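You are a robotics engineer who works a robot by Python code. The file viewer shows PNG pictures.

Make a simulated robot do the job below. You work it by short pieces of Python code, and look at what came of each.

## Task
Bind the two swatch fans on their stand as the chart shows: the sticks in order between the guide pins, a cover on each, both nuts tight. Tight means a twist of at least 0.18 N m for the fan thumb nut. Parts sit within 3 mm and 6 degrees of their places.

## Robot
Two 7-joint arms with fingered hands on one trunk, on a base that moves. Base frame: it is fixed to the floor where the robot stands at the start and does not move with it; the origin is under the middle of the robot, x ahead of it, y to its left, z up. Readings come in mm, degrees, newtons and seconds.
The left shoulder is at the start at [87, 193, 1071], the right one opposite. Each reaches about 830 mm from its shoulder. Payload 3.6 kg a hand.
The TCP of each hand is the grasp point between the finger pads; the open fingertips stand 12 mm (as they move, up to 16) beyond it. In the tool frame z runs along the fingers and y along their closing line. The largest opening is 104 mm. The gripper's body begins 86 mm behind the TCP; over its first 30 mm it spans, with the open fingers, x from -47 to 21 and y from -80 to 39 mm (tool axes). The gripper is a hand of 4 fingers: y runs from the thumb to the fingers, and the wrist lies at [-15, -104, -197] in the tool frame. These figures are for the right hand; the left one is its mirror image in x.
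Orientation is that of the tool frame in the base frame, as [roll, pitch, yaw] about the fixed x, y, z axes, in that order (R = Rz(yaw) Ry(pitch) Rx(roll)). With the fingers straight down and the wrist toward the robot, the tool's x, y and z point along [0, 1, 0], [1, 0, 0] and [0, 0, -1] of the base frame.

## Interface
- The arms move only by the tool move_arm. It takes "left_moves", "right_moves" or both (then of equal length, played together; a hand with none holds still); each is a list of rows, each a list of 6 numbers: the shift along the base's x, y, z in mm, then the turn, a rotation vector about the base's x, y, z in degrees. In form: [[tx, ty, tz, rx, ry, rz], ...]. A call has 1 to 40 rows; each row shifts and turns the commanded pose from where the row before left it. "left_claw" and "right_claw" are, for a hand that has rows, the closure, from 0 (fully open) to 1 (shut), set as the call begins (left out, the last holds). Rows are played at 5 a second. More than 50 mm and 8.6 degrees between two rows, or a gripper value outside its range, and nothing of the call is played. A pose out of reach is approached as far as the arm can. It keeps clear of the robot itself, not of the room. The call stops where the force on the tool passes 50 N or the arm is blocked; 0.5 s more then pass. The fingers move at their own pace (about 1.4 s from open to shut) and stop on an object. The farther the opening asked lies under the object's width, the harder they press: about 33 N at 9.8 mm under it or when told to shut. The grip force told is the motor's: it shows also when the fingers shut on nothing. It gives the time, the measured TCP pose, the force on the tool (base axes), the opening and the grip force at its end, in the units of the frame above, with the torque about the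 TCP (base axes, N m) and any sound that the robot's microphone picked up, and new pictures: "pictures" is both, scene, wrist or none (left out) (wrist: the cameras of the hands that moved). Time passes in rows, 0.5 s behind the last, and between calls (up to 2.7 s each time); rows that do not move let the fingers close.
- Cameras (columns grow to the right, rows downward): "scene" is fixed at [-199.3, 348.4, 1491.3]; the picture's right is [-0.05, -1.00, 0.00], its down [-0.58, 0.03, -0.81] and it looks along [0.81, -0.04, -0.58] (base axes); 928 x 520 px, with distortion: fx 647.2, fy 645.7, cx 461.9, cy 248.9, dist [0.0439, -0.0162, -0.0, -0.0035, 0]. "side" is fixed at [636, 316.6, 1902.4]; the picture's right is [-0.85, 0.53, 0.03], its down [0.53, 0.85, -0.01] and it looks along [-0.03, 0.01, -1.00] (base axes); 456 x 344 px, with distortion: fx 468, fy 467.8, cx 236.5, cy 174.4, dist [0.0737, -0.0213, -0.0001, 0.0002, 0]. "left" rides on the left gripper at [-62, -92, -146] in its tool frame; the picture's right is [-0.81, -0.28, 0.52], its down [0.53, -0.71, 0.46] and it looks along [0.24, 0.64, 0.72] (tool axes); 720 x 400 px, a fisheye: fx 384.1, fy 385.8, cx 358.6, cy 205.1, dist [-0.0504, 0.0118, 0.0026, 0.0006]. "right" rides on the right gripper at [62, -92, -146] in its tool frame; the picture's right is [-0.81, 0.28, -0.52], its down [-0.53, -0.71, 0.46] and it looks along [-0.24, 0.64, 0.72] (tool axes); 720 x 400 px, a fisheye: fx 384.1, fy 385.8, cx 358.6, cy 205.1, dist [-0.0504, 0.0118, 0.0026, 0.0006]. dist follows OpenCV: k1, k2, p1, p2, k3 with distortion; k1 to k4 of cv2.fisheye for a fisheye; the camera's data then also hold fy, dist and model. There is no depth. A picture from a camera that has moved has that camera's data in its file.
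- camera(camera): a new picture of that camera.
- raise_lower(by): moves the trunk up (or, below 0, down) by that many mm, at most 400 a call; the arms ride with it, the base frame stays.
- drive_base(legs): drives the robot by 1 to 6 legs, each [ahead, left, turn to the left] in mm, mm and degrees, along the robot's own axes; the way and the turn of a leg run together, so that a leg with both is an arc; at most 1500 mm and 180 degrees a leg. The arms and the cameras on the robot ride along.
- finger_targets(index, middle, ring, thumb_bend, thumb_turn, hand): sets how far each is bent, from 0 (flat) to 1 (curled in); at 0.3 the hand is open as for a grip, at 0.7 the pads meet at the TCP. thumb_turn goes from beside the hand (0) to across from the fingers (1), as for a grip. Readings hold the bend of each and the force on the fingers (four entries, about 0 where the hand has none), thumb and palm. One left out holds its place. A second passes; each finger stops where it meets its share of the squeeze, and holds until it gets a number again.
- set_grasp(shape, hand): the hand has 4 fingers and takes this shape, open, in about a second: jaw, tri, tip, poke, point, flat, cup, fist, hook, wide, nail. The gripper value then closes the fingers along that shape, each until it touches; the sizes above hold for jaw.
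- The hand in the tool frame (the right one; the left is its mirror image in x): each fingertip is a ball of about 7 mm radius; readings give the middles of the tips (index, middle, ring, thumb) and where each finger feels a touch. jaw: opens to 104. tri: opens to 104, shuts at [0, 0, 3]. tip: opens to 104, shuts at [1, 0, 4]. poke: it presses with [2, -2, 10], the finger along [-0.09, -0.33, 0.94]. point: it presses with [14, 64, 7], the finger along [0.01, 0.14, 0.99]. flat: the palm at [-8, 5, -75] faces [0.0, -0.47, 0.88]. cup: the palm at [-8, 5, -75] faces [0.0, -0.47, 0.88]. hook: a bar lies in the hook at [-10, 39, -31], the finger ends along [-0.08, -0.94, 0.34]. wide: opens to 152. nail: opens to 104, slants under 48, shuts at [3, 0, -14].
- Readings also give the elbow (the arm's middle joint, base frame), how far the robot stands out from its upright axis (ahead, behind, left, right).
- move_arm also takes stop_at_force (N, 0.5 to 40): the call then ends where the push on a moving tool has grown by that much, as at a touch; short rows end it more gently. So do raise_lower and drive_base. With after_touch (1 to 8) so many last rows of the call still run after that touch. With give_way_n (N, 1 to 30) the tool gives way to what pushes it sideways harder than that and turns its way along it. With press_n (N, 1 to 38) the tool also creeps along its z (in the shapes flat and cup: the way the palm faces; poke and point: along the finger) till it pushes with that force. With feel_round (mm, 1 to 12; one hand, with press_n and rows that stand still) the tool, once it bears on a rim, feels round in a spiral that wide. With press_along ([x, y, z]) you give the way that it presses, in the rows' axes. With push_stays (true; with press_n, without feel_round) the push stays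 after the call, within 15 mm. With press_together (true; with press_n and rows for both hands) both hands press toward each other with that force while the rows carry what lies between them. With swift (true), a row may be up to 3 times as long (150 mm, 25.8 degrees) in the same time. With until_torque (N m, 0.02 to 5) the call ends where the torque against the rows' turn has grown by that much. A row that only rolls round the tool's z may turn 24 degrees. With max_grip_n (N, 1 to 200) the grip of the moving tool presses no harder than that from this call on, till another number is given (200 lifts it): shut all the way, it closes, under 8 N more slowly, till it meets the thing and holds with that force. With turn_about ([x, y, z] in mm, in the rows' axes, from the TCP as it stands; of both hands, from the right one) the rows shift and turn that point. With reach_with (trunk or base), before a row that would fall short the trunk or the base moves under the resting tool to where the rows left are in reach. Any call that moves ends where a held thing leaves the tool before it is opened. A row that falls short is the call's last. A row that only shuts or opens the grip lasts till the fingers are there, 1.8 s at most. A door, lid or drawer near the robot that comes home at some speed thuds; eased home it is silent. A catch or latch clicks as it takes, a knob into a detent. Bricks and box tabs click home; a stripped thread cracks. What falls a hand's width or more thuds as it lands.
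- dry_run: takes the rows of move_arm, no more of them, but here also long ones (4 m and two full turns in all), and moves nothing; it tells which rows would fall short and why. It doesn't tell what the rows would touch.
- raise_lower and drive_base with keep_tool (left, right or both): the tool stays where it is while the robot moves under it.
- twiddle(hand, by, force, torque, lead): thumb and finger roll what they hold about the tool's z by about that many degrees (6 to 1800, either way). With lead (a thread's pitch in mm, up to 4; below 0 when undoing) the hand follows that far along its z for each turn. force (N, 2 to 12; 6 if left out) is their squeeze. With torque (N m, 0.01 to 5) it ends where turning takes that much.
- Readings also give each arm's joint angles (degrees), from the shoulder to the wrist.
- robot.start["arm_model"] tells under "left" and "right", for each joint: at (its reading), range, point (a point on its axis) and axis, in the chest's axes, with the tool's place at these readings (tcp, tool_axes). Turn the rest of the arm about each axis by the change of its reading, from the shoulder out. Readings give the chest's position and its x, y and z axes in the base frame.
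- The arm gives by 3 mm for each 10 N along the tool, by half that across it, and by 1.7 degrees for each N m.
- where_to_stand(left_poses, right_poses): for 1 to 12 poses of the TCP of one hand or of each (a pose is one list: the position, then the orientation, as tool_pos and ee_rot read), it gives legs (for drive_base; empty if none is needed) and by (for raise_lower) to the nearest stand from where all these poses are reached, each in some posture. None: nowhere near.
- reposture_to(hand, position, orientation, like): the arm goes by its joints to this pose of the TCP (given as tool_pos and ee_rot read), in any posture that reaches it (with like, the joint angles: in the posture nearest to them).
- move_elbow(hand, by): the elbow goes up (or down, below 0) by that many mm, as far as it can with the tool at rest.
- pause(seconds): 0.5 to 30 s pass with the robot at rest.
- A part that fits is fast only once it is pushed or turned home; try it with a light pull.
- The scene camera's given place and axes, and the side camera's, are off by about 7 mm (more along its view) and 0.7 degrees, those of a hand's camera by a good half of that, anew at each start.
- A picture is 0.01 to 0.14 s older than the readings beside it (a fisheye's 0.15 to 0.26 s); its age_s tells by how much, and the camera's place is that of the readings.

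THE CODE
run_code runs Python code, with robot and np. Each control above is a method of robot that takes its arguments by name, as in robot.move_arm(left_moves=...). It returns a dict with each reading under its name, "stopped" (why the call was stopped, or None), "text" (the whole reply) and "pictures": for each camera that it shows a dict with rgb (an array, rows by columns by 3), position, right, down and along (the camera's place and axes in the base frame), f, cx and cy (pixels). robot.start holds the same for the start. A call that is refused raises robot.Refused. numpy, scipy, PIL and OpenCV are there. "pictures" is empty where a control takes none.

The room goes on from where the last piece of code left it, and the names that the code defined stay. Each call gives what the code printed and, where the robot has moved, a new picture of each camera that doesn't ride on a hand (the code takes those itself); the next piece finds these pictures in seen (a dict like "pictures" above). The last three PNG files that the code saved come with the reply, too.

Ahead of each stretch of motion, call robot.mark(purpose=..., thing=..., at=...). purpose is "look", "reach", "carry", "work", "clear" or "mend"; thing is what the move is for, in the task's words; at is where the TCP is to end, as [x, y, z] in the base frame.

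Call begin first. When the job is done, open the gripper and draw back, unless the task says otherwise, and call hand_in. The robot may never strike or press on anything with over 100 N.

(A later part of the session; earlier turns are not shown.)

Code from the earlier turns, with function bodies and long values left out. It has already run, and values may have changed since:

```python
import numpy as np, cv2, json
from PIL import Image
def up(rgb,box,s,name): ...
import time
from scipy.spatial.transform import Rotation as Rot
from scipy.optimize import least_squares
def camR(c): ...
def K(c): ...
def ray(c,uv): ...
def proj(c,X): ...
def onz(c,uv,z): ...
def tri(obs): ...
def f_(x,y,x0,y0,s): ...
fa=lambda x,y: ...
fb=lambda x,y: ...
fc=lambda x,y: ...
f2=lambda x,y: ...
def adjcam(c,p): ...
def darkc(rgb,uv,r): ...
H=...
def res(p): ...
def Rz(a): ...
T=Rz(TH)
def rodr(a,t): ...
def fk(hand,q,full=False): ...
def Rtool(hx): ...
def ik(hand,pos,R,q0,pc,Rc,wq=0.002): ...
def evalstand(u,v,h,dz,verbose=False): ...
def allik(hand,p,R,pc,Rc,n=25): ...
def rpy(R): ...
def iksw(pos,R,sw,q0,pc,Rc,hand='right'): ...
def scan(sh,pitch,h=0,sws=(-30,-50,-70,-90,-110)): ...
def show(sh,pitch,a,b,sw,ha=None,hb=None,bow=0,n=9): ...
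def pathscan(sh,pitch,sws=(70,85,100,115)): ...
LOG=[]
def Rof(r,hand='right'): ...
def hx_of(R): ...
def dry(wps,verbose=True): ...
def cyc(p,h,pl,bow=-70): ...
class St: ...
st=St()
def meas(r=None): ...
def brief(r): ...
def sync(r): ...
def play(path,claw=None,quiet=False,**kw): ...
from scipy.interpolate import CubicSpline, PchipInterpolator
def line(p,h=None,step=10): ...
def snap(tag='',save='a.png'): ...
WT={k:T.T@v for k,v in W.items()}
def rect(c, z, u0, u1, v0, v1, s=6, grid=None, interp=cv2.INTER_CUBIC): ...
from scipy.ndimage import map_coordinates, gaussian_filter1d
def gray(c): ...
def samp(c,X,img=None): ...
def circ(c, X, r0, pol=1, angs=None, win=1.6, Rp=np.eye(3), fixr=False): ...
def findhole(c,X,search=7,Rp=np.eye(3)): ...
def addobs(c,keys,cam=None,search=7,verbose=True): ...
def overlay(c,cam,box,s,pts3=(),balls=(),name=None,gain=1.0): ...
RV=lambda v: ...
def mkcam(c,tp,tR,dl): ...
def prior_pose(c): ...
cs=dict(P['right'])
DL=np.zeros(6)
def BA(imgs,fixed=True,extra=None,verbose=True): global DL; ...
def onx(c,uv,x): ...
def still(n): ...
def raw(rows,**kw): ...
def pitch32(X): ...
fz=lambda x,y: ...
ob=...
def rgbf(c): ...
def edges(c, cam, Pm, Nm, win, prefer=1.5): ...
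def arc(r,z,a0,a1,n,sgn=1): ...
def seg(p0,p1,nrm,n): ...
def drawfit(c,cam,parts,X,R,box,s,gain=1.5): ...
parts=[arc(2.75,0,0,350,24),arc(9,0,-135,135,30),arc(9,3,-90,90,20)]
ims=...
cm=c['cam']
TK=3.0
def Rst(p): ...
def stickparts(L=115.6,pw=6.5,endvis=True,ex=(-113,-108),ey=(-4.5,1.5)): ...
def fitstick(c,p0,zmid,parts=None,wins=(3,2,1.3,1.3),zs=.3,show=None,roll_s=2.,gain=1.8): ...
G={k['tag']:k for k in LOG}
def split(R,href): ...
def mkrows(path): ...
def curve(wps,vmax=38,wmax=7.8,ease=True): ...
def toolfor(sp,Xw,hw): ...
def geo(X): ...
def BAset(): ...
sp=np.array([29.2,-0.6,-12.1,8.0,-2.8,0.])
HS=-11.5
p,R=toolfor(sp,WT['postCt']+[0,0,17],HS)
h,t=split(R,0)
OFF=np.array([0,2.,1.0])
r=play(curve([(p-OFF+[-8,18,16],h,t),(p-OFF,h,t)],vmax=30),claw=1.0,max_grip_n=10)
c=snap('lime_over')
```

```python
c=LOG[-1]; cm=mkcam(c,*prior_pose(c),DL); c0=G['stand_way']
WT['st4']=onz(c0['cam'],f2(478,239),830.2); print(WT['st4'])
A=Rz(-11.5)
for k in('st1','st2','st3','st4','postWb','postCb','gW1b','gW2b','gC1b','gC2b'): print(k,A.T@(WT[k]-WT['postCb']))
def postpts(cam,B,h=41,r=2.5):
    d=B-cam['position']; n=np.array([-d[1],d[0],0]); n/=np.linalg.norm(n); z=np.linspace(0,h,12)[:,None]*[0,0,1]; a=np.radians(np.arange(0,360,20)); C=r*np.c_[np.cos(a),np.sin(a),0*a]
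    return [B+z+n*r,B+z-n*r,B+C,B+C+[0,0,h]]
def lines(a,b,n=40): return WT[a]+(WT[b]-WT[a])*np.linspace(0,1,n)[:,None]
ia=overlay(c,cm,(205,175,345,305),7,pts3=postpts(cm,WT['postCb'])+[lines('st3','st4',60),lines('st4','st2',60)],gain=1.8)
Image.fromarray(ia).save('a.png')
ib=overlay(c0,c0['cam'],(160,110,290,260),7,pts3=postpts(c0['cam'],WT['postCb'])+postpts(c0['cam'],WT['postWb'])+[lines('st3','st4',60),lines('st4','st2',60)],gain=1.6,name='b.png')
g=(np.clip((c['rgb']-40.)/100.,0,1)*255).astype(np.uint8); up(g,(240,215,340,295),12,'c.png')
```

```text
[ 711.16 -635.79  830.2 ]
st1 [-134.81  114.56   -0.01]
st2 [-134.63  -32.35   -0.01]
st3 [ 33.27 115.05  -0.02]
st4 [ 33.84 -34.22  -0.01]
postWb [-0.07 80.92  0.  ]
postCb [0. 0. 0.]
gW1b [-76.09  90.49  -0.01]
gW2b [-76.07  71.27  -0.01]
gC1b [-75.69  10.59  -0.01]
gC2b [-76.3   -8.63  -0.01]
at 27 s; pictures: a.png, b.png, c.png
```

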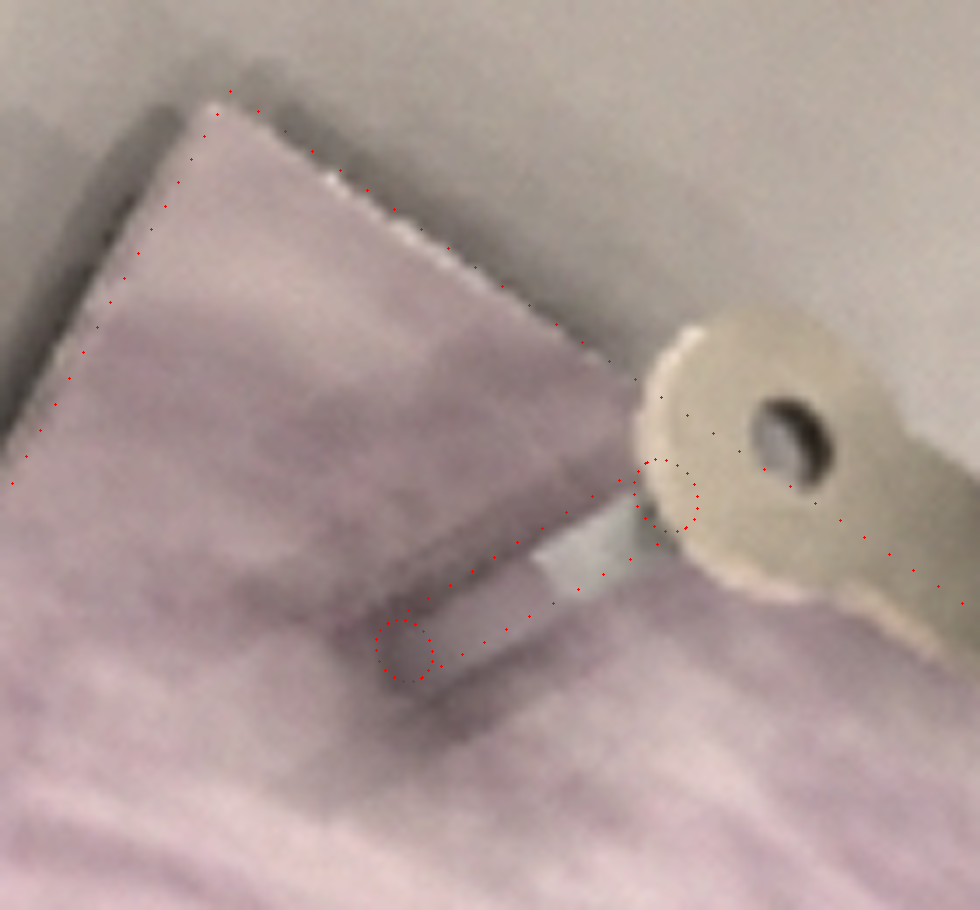

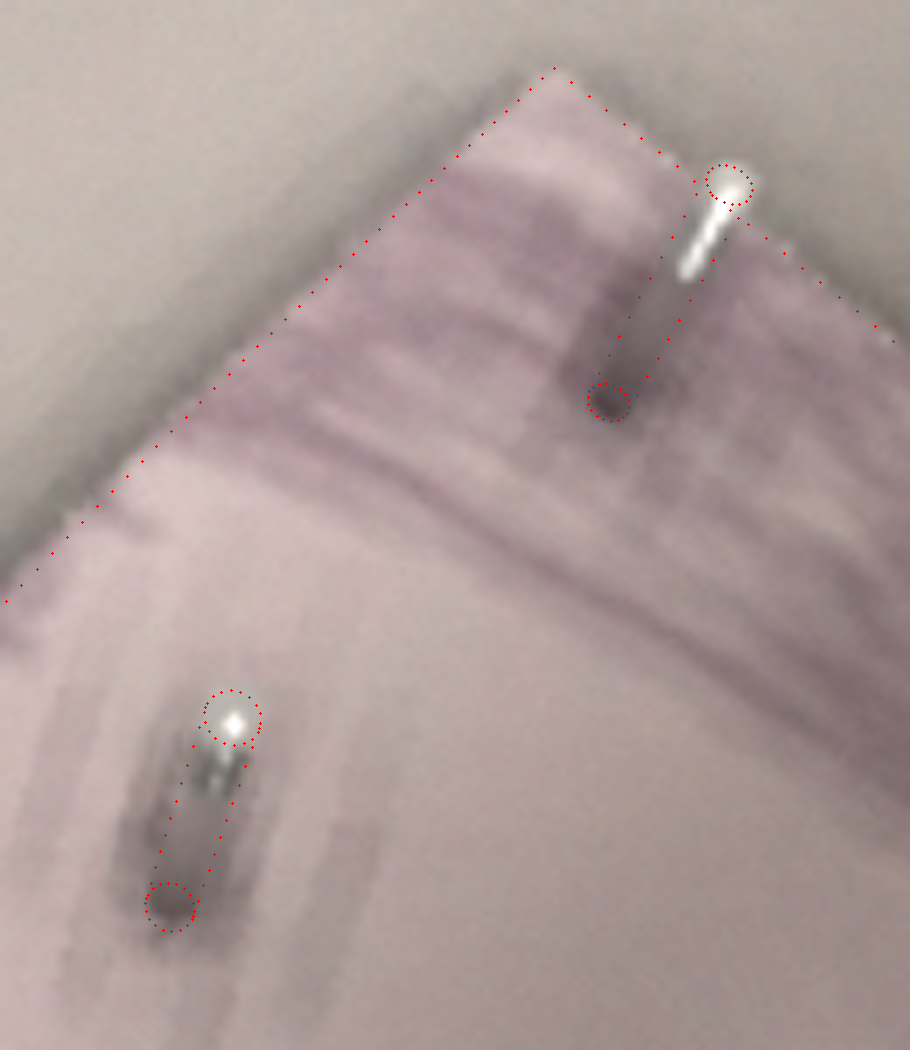

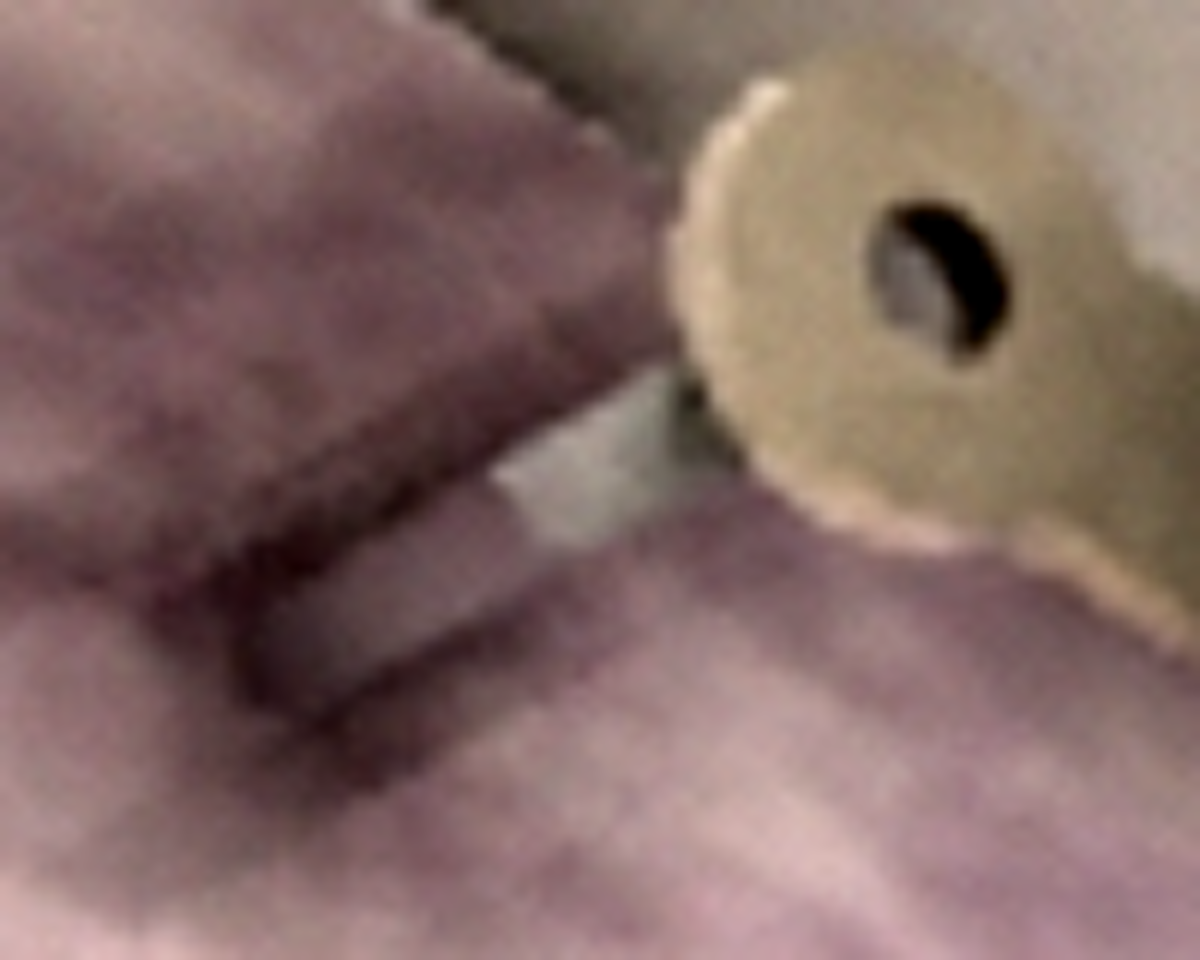

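```python
from scipy.ndimage import gaussian_filter
SO=WT['postCb'].copy(); SA=Rz(-11.5)
gx=np.arange(-70,33.01,.5); gy=np.arange(-33,114.01,.5); GX,GY=np.meshgrid(gx,gy,indexing='ij'); GW=SO+np.stack([GX,GY,0*GX],-1)@SA.T
HANDM=np.zeros((400,720),np.uint8)
cv2.fillPoly(HANDM,[(np.array([(870,245),(905,205),(985,200),(1440,280),(1440,800),(640,800),(655,660),(680,545),(700,480),(735,400),(800,310)])/2).astype(np.int32)],1)
def feat(c):
    if 'feat' not in c:
        I=np.log(c['rgb'].astype(float)+8); c['feat']=[gaussian_filter(I.mean(2),.6),gaussian_filter(I[...,0]*.5+I[...,2]*.5-I[...,1],1.0)*2]
    return c['feat']
def occl(c,cam,held=None,stack=(0,0)):
    m=HANDM.copy()
    def blob(X,th):
        cv2.polylines(m,[proj(cam,X).round().astype(np.int32)],False,1,th)
    for k,n in zip(('postC','postW'),stack):
        B=WT[k+'b']; blob(B+np.linspace(0,42,6)[:,None]*[0,0,1],24)
        for z in np.arange(0,n*3+.1,3)[1:]:
            blob(B+[0,0,z]+np.linspace(0,-115,12)[:,None]*SA[:,0],36); blob(np.array([B+[0,0,z]]*2),52)
    for k in('gW1','gW2','gC1','gC2'): blob(WT[k+'b']+np.linspace(0,34,6)[:,None]*[0,0,1],20)
    if held is not None:
        X=cam['tp']+(held[:3]+np.linspace(0,-60,6)[:,None]*Rst(held)[:,0])@cam['tR'].T; blob(X,44); blob(X[[0,0]],held[6] if len(held)>6 else 58)
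    return m
def hp(V,M):
    w=gaussian_filter(M*1.,5)+1e-6; return (V-gaussian_filter(V*M,5)/w)*M
def rectf(c,cam,M=None,m=None):
    uv=proj(cam,GW.reshape(-1,3)).astype(np.float32); X,Y=uv[:,0].reshape(GX.shape),uv[:,1].reshape(GX.shape)
    if M is None: M=(X>2)&(X<717)&(Y>2)&(Y<397)&(cv2.remap(m,X,Y,cv2.INTER_NEAREST)==0)
    return [map_coordinates(f,[Y,X],order=1,mode='nearest') for f in feat(c)],M
c0=G['stand_way']; REF,REFM=rectf(c0,c0['cam'],m=occl(c0,c0['cam'],sp))
def regstand(c,held=None,stack=(0,0),show=None,ref=None):
    tp,tR=prior_pose(c); cam=mkcam(c,tp,tR,DL); _,M=rectf(c,cam,m=occl(c,cam,held,stack)); RF,RM=ref or (REF,REFM); M=M&RM
    Rh=[hp(v,M) for v in RF]; piv=SO+[0,0,0]
    def cam_(e): 
        Q=RV([0,0,e[3]]); return mkcam(c,piv+Q@(tp-piv)+e[:3],Q@tR,DL)
    def f(e):
        V,_=rectf(c,cam_(e),M); return np.r_[np.concatenate([(hp(v,M)-a)[M][::2] for v,a in zip(V,Rh)])/.02/4,e[:3]/1.,e[3]/.12]
    s=least_squares(f,np.zeros(4),loss='soft_l1',f_scale=.25,diff_step=None,x_scale=[1,1,1,.3],jac=lambda e:np.stack([(f(e+d)-f(e-d))/(2*d.sum()) for d in np.diag([.15,.15,.3,.05])],1),max_nfev=12)
    cam=cam_(s.x); V,_=rectf(c,cam,M); a,b=hp(V[0],M)[M],Rh[0][M]; ncc=(a@b)/np.sqrt((a@a)*(b@b))
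    if show: Image.fromarray(cv2.resize(np.clip(128+np.vstack([hp(V[0],M)[::-1,::-1],Rh[0][::-1,::-1]])*1200,0,255).astype(np.uint8),None,fx=2.5,fy=2.5)).save(show)
    c['cam']=cam; return cam,s.x,ncc
c=LOG[-1]; sp,_=fitstick(c,sp,-6.5,parts=stickparts(L=116.3,ex=(-113.5,-111),ey=(-4.5,-1)))
t0=time.time(); cam,e,ncc=regstand(c,sp,show='a.png'); print(e,ncc,time.time()-t0,cam['tp'],sp)
ia=overlay(c,cam,(205,175,345,305),7,pts3=postpts(cam,WT['postCb'])+[lines('st3','st4',60),lines('st4','st2',60)],gain=1.8,name='b.png')
def heldworld(cam,sp):
    Rw=cam['tR']@Rst(sp); X=cam['tp']+cam['tR']@sp[:3]; return X,np.degrees(np.arctan2(Rw[1,0],Rw[0,0])),np.degrees(np.arcsin(Rw[2,0]))
X,hw,pw=heldworld(cam,sp); print('hole - post tip',X-WT['postCt'],hw,pw)
```

```text
[ 0.27 -1.44  0.01 -0.57] 0.7972876050944036 2.2842769622802734 [ 656.08 -588.85  879.66] [ 28.79  -2.2  -12.62   9.24  -4.65   0.47]
hole - post tip [ 1.08  1.11 17.31] -10.08155192873667 1.3809602178344222
at 27 s; pictures: a.png, b.png
```

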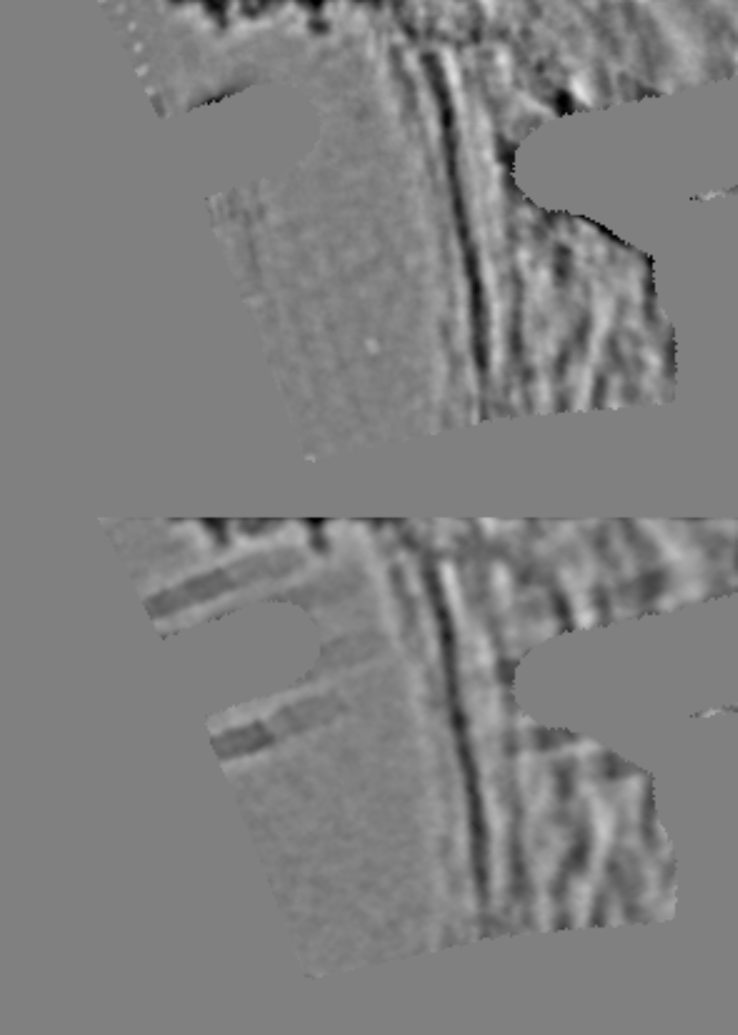

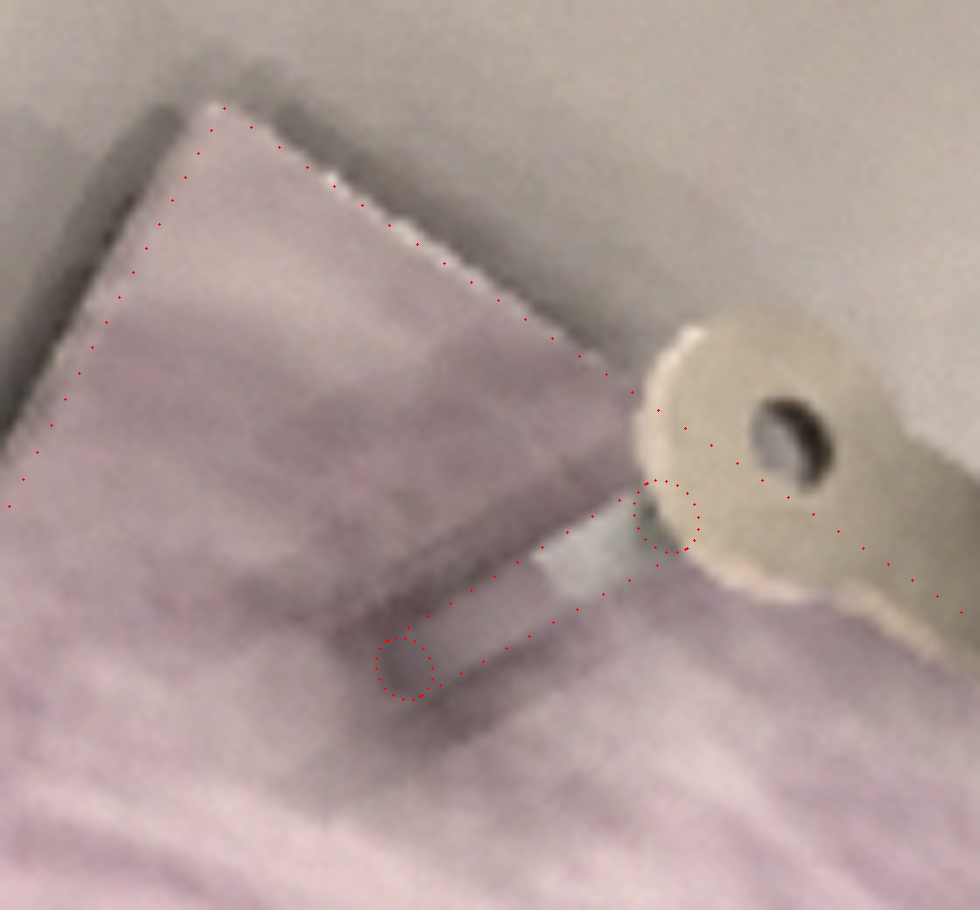

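```python
def corr(cam,sp,Xt,ht,level=True):
    # commanded pose that brings the held thing to Xt, heading ht
    X,hw,pw=heldworld(cam,sp); Q=RV([0,0,ht-hw])
    if level:
        ax=np.array([-np.sin(np.radians(hw)),np.cos(np.radians(hw)),0]); Q=Q@RV(ax*pw)
    tpn=np.array(Xt)+Q@(cam['tp']-X); R=Q@st.R; h,t=split(R,st.h); return st.p+tpn-cam['tp'],h,t
HS=-11.8
p,h,t=corr(cam,sp,WT['postCt']+[0,0,1.0],HS-0.3); print(p-st.p,h,t)
r=play([(p+[0,0,11],h,t),(p+[0,0,6],h,t),(p+[0,0,3],h,t),(p+[0,0,1.2],h,t),(p,h,t)]); print(r['right_finger forces'],r.get('right_touch'))
c=snap('lime_tip',None); sp2,rms=fitstick(c,sp,-6.5,parts=stickparts(L=116.3,ex=(-113.5,-111),ey=(-4.5,-1)),show='b.png'); print(sp2,rms)
cam,e,ncc=regstand(c,sp2); X,hw,pw=heldworld(cam,sp2); print(e,ncc,'hole - post tip',X-WT['postCt'],hw,pw)
overlay(c,cam,(265,195,365,285),11,pts3=postpts(cam,WT['postCb']),gain=1.8,name='a.png');
```

```text
[ -1.06  -0.02 -15.58] -16.32555772936188 [-0.1  -9.38 -0.  ]
t 28.2 tcp [ 653.3 -587.9  864.5] hx -16.4 zaxis [-9.    2.23] | cmd [ 654.  -590.5  863.4] -16.3 | F [ 0.9  0.5 -0.7] M [-0.01  0.01 -0.02] w 8.8 g 9.5 stop None
   ["right joints allow a turn about the tool's z of: [40.0, -90.0]"]
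[7.7, 0.0, 0.0, 0.0, 7.9, 0.0] [[-1.1, 6.2, -8.0], None, None, [-1.9, -6.0, -7.5]]
[ 28.41  -2.91 -13.06  10.26  -5.93   0.66] 0.2449762550690996
[ 1.12 -2.37  0.78 -0.6 ] 0.7333992510223128 hole - post tip [-0.2  -0.27  2.68] -11.133788331058847 0.9852664141409354
at 28 s; pictures: scene, side, b.png, a.png
```

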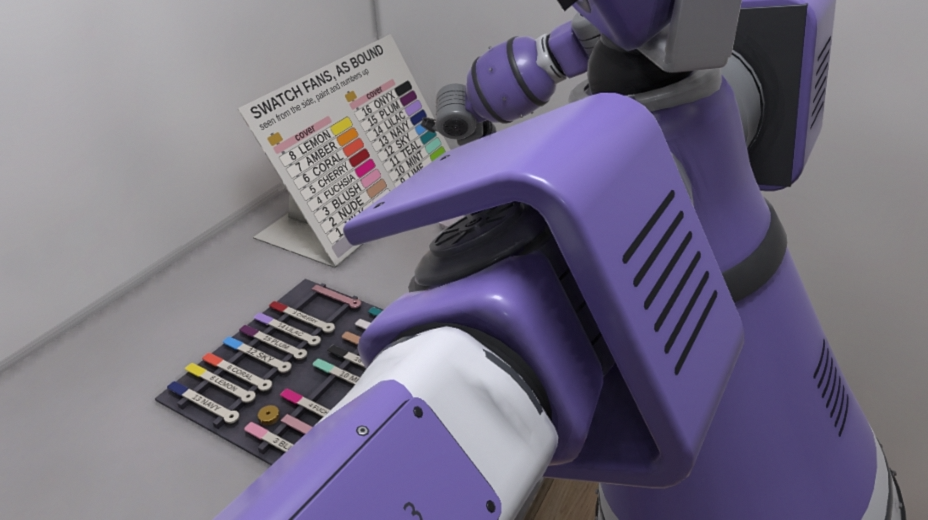

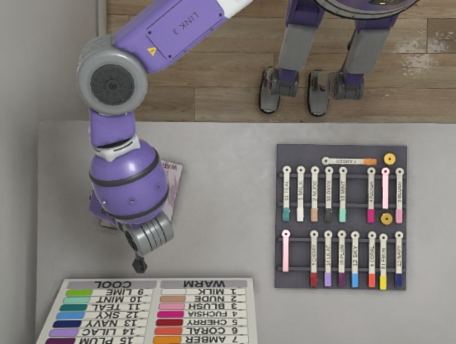

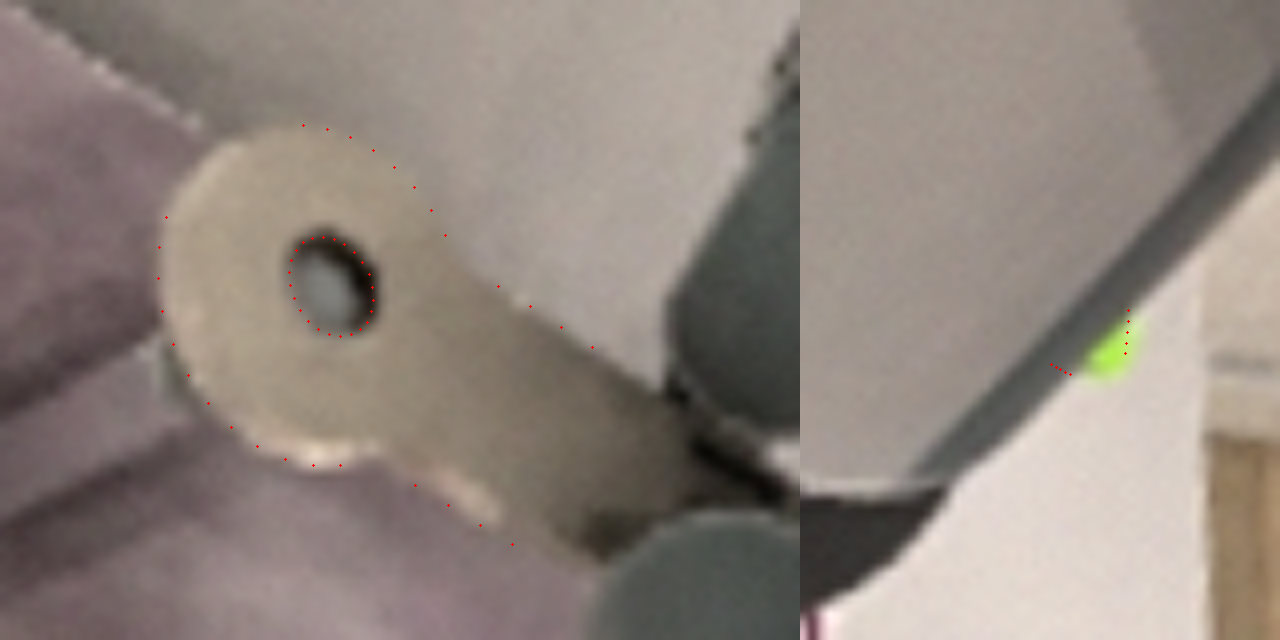

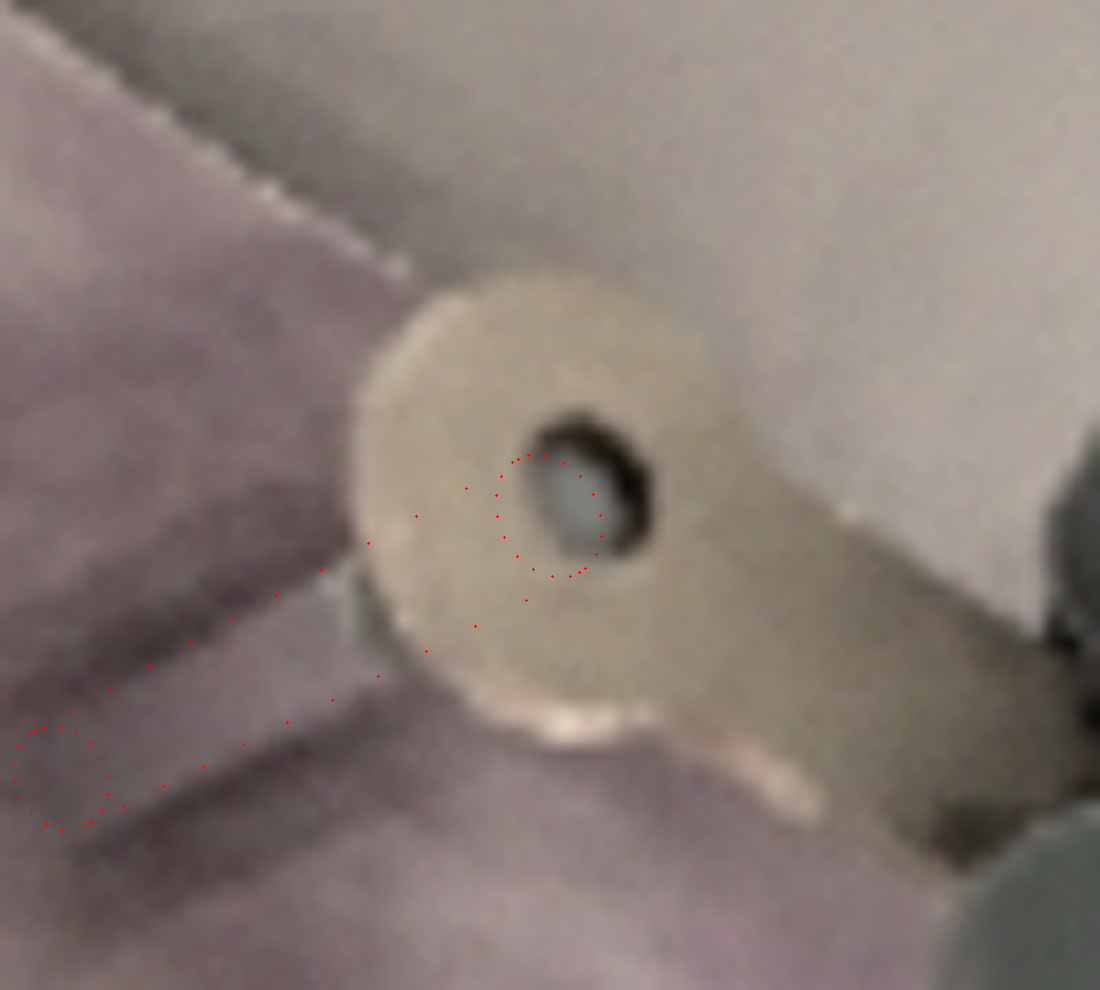

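```python
sp=sp2
p,h,t=corr(cam,sp,WT['postCt']+[0,0,-3.3],-12.0); print(p-st.p,h,t)
r=play([(p+[0,0,4],h,t),(p+[0,0,2],h,t),(p,h,t)]); print(r['right_finger forces'],r.get('right_touch'))
c=snap('lime_in','a.png')
overlay(c,cam,(265,195,505,365),6,gain=1.8,name='b.png');
```

```text
[ 0.15  0.75 -5.46] -17.198210620357823 [ -0.19 -10.36  -0.  ]
t 29.2 tcp [ 654.4 -588.5  859.5] hx -17.2 zaxis [-10.06   2.8 ] | cmd [ 654.1 -589.8  857.9] -17.2 | F [0.6 0.3 0.7] M [ 0.02  0.01 -0.01] w 8.8 g 9.6 stop None
   ["right joints allow a turn about the tool's z of: [40.0, -90.0]"]
[7.6, 0.1, 0.0, 0.0, 7.7, 0.0] [[-0.3, 5.9, -8.0], None, None, [-2.7, -5.3, -8.0]]
at 29 s; pictures: scene, side, a.png, b.png
```

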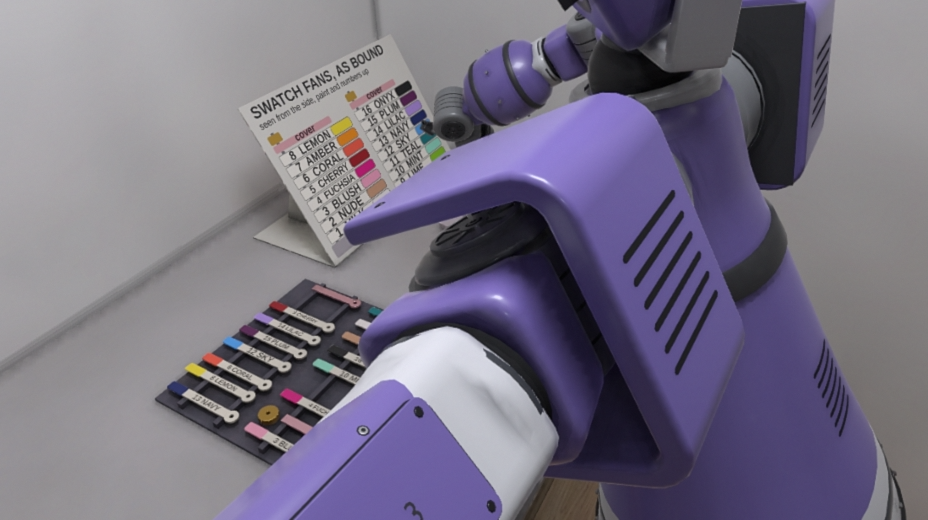

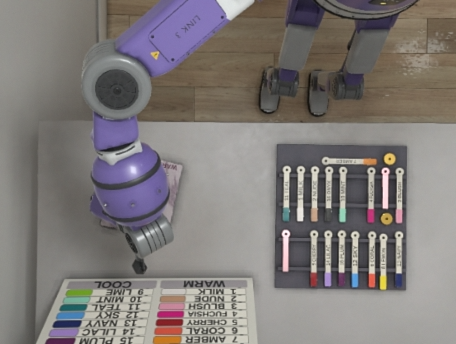

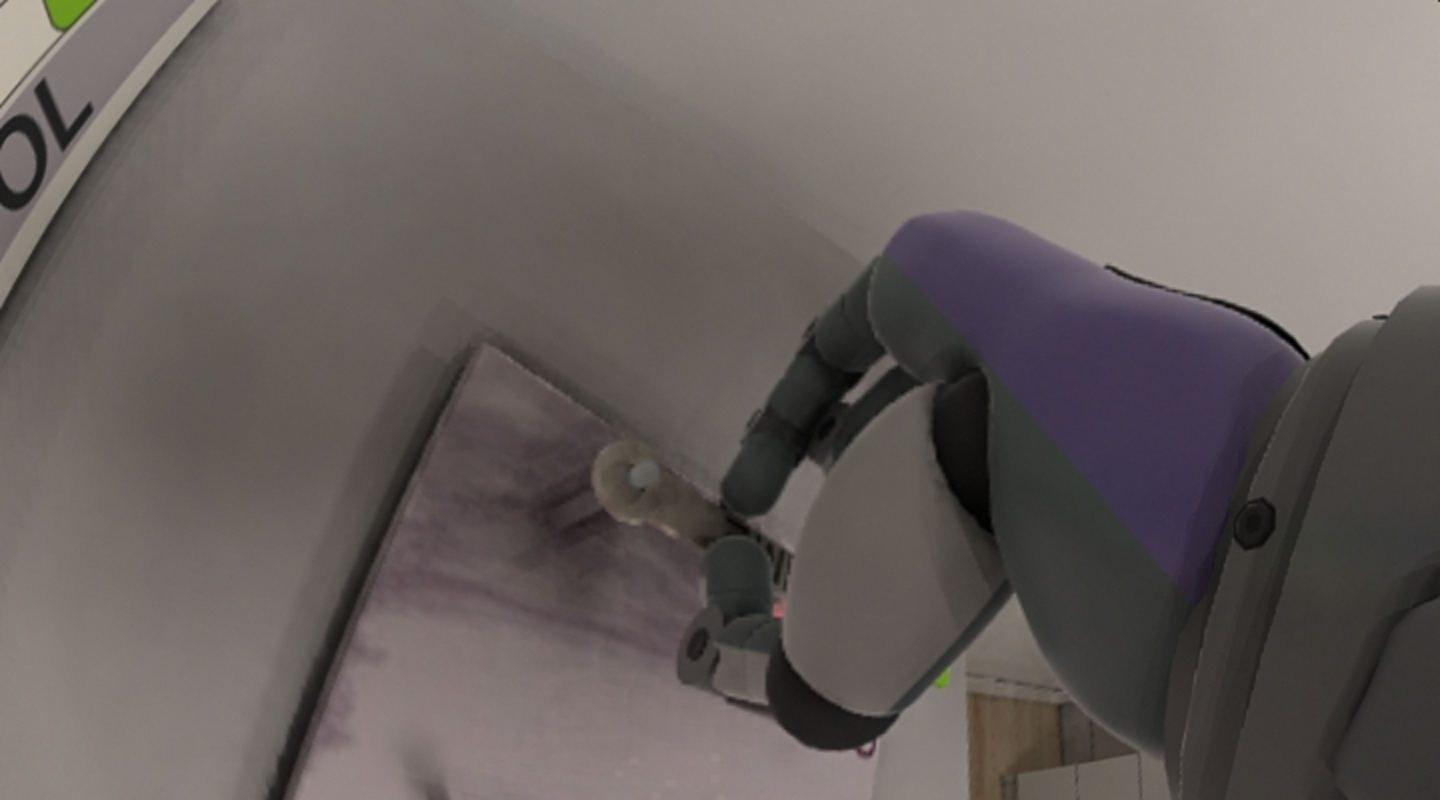

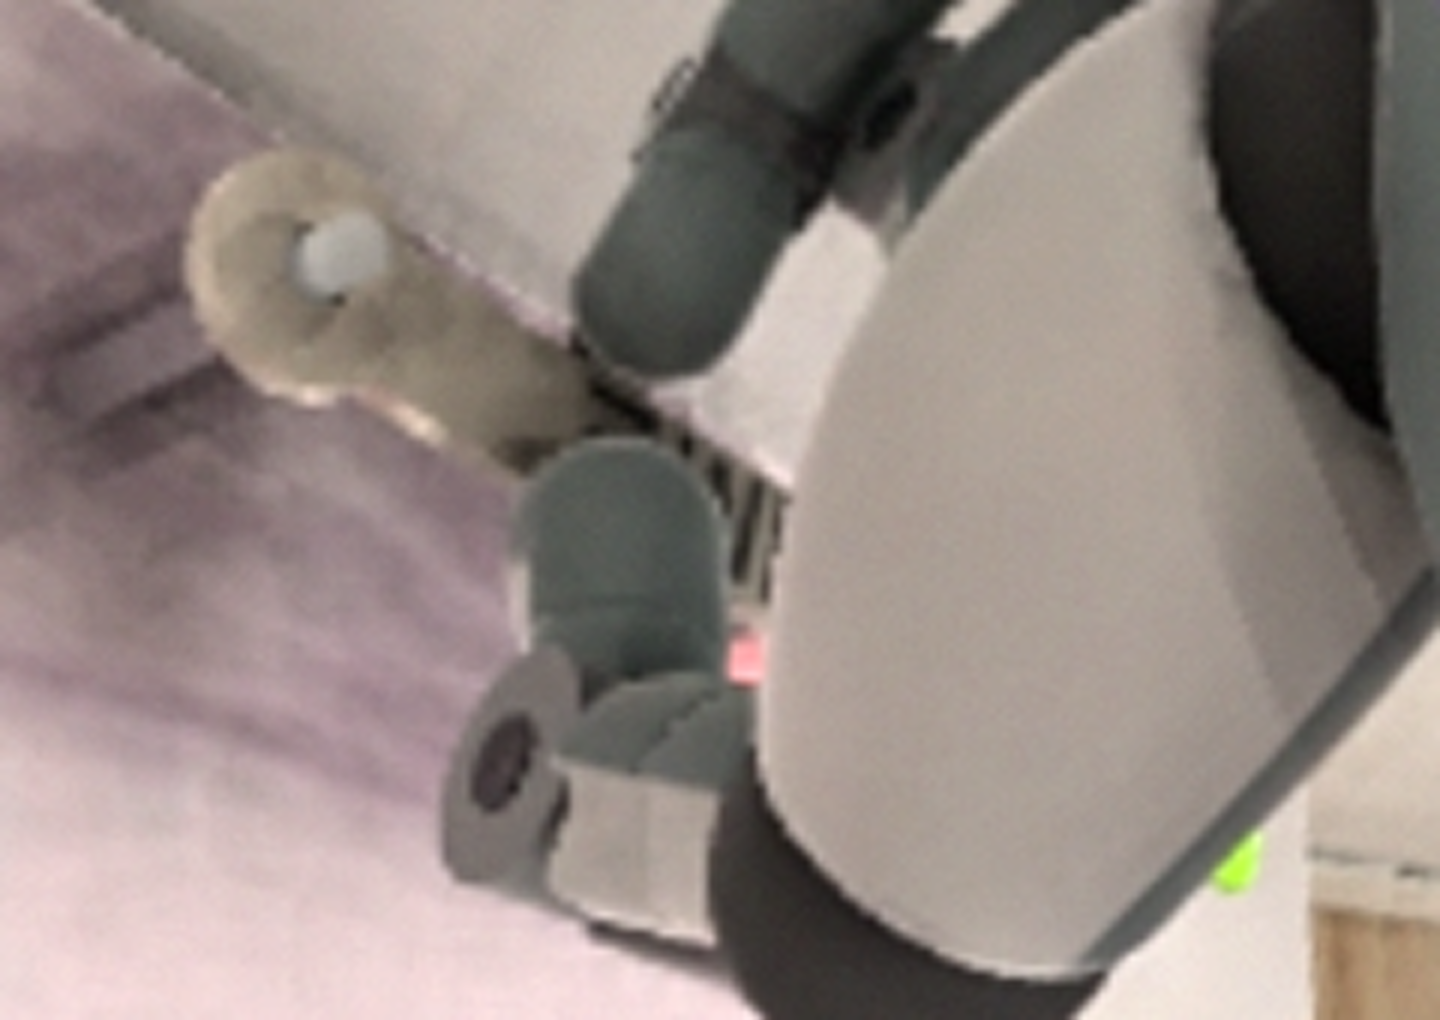

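```python
c=LOG[-1]
def parts_on(**k): return stickparts(**k)[1:]
sp3,rms=fitstick(c,[28.6,-2.6,-12.7,9.3,-5.3,0],-6.5,parts=parts_on(L=116.3,ex=(-114.5,-112.5),ey=(-5,-2)),wins=(2,1.3,1.3),show='b.png'); print(sp3,rms)
cam,e,ncc=regstand(c,sp3); X,hw,pw=heldworld(cam,sp3); print(e,ncc,'hole - post tip',X-WT['postCt'],hw,pw)
h,t=split(st.R,st.h); p=st.p.copy()
r=play([(p-[0,0,d],h,t) for d in(3,6,9,12,15)],stop_at_force=2.5); print(r['right_finger forces'],r.get('right_touch'))
c=snap('lime_mid',None)
overlay(c,cam,(265,195,505,365),6,gain=1.8,name='a.png');
```

```text
[ 28.57  -2.7  -12.61   9.64  -5.1   -3.17] 0.343753307075937
[ 0.26 -1.54 -0.17 -0.64] 0.7347639898856986 hole - post tip [-0.52 -0.16 -4.46] -12.160820527116936 -1.169919659038002
t 30.9 tcp [ 654.2 -588.4  845.2] hx -17.2 zaxis [-10.06   2.8 ] | cmd [ 654.2 -588.4  845.2] -17.2 | F [0.4 0.5 1. ] M [ 0.02  0.   -0.03] w 7.1 g 10.1 stop stopped in row 5 (right hand): the force on the tool changed by as much as was asked; the commanded pose now lies on the row's line, as far along as the tool got
   ["right joints allow a turn about the tool's z of: [40.0, -90.0]", "stopped in row 5 (right hand): the force on the tool changed by as much as was asked; the commanded pose now lies on the row's line, as far along as the tool got"]
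[8.0, 0.0, 0.0, 0.0, 7.3, 0.0] [[-1.1, 4.7, -9.9], None, None, [2.7, -7.2, -6.7]]
at 31 s; pictures: scene, side, b.png, a.png
```

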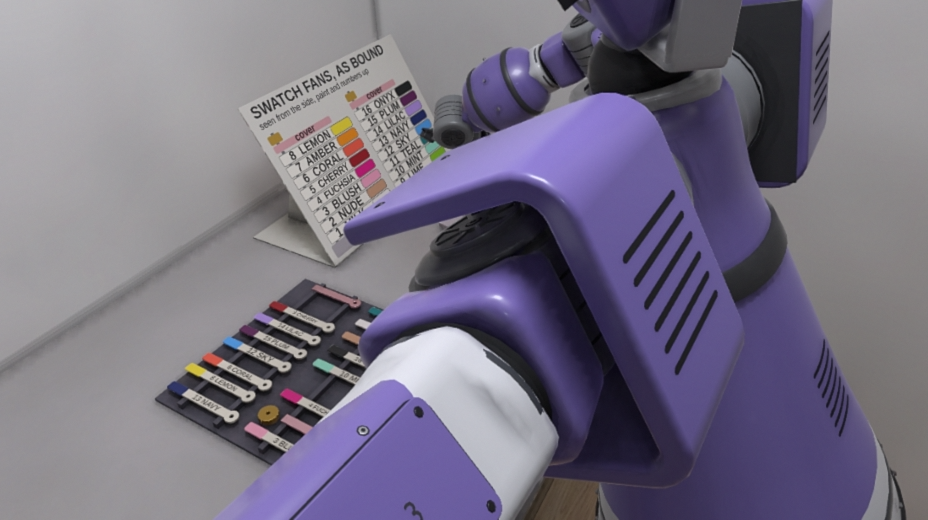

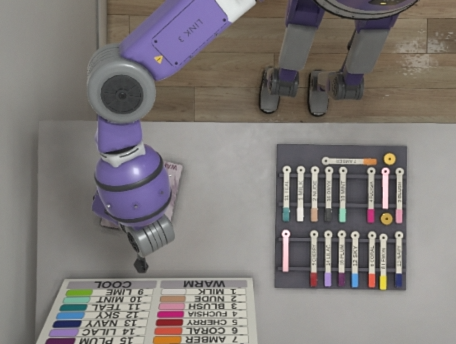

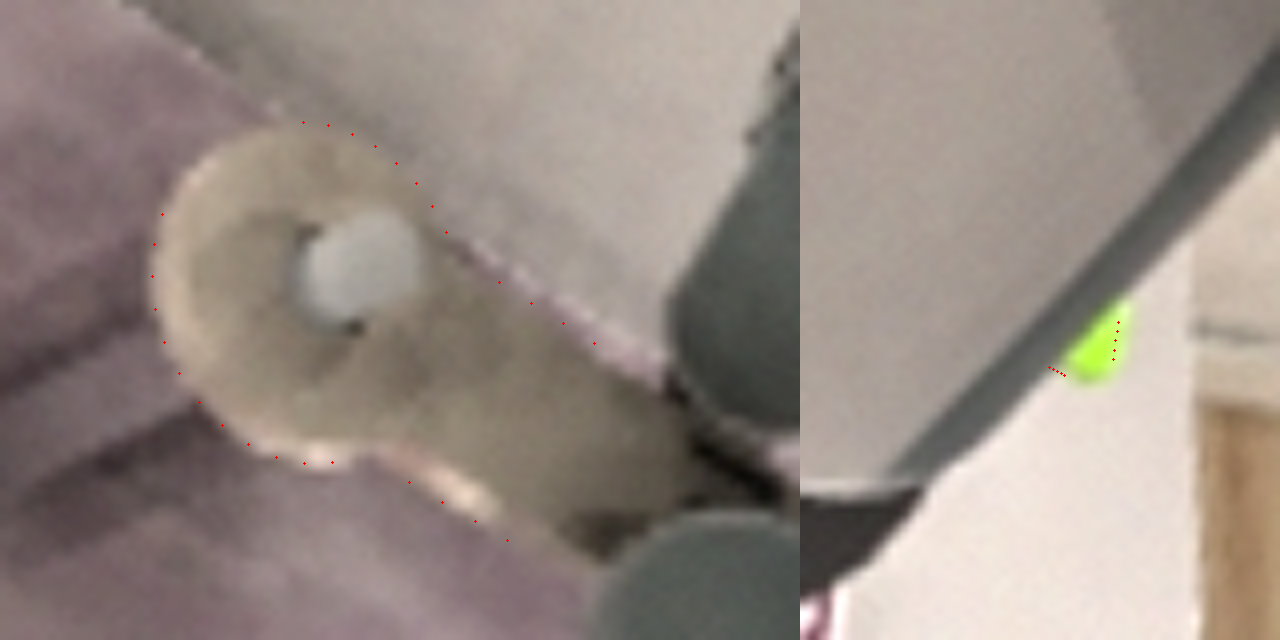

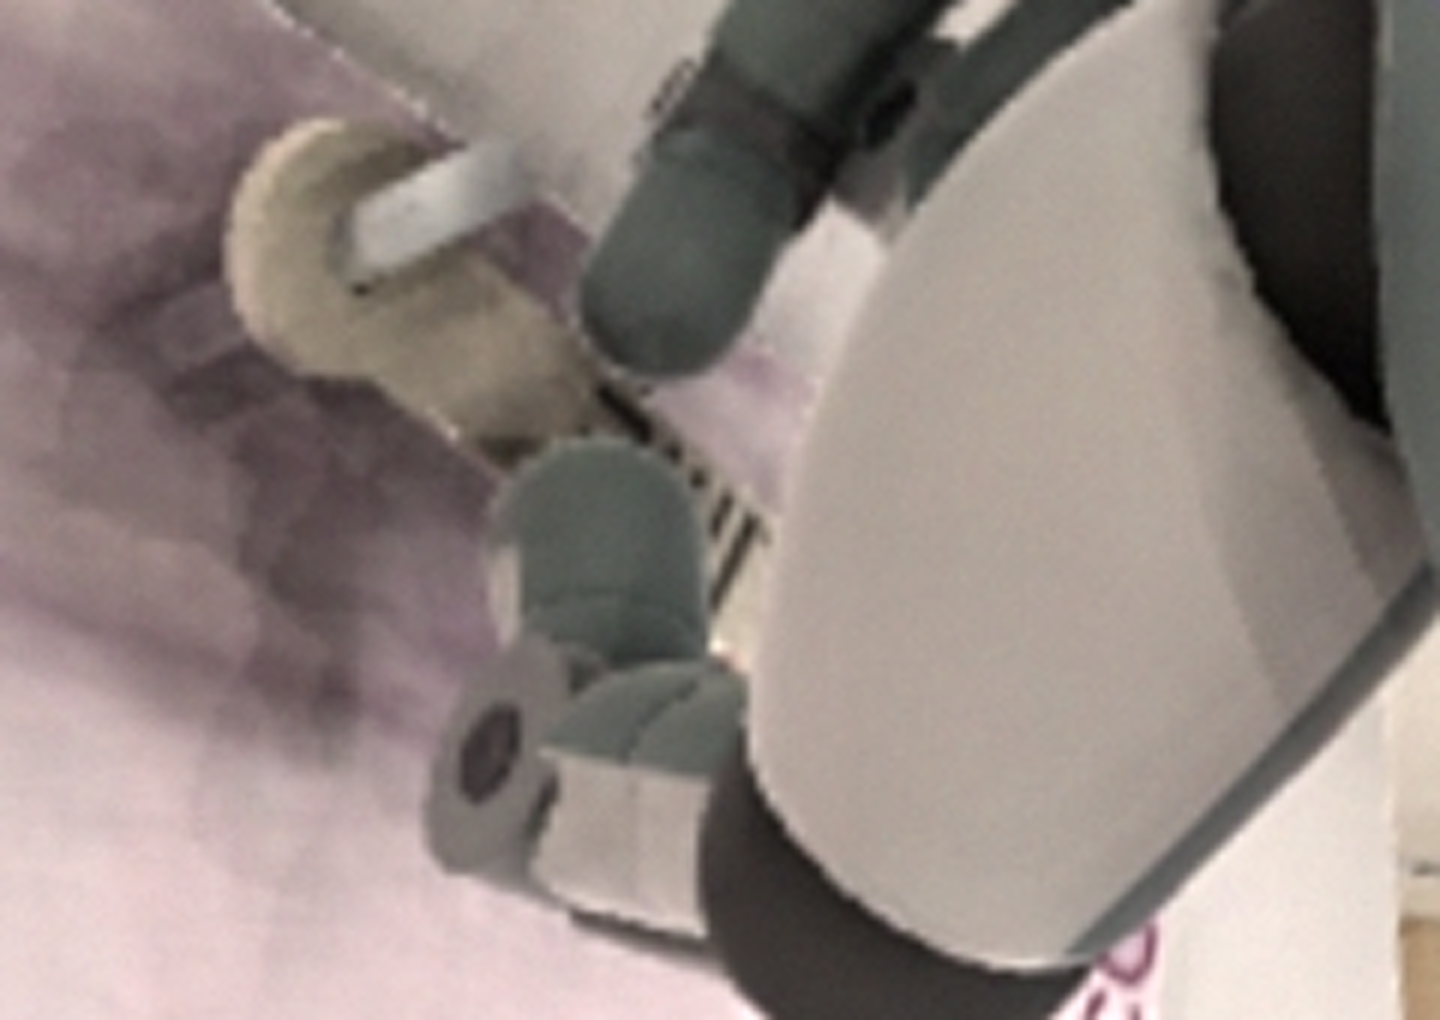

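```python
c=LOG[-1]; up(c['rgb'],(0,0,720,400),2,'a.png')
prt=[arc(9.05,0,40,65,4),arc(9.05,TK,-125,20,14),seg([-12,6.05,0],[-17,6.05,0],[0,1,0],4),seg([-10,-6.05,TK],[-18,-6.05,TK],[0,-1,0],5),seg([-32,6.05,0],[-40,6.05,0],[0,1,0],5)]
sp4,rms=fitstick(c,[27,-3,-18.5,21,-5.3,0],-6.8,parts=prt,wins=(3,2,1.3,1.3),roll_s=6); print(sp4,rms)
cam,e,ncc=regstand(c,sp4); X,hw,pw=heldworld(cam,sp4); print(e,ncc,'hole - post tip',X-WT['postCt'],hw,pw)
ct=mkcam(c,np.zeros(3),np.eye(3),DL); Rw=cam['tR']@Rst(sp4)
full=prt+[seg([-10,6,0],[-115,6,0],[0,1,0],30),seg([-10,-6,0],[-115,-6,0],[0,1,0],30)]
overlay(c,cam,(265,195,505,395),6,pts3=[X+a[0]@Rw.T for a in full]+postpts(cam,WT['gC1b'],32.4)+postpts(cam,WT['gC2b'],32.4),gain=1.8,name='b.png');
print('at pins',SA.T@(X-76*Rw[:,0]-SO),'tail',SA.T@(X-115*Rw[:,0]-SO))
```

```text
[ 27.91  -3.52 -18.44  22.36   0.85 -16.05] 0.4620893600977407
[ 0.21 -1.22 -0.57 -0.46] 0.6169089203608962 hole - post tip [  0.53   0.92 -13.23] -12.1856258223856 11.239386489886284
at pins [-74.21   1.9   12.65] tail [-112.45    2.36    5.05]
at 31 s; pictures: a.png, b.png
```

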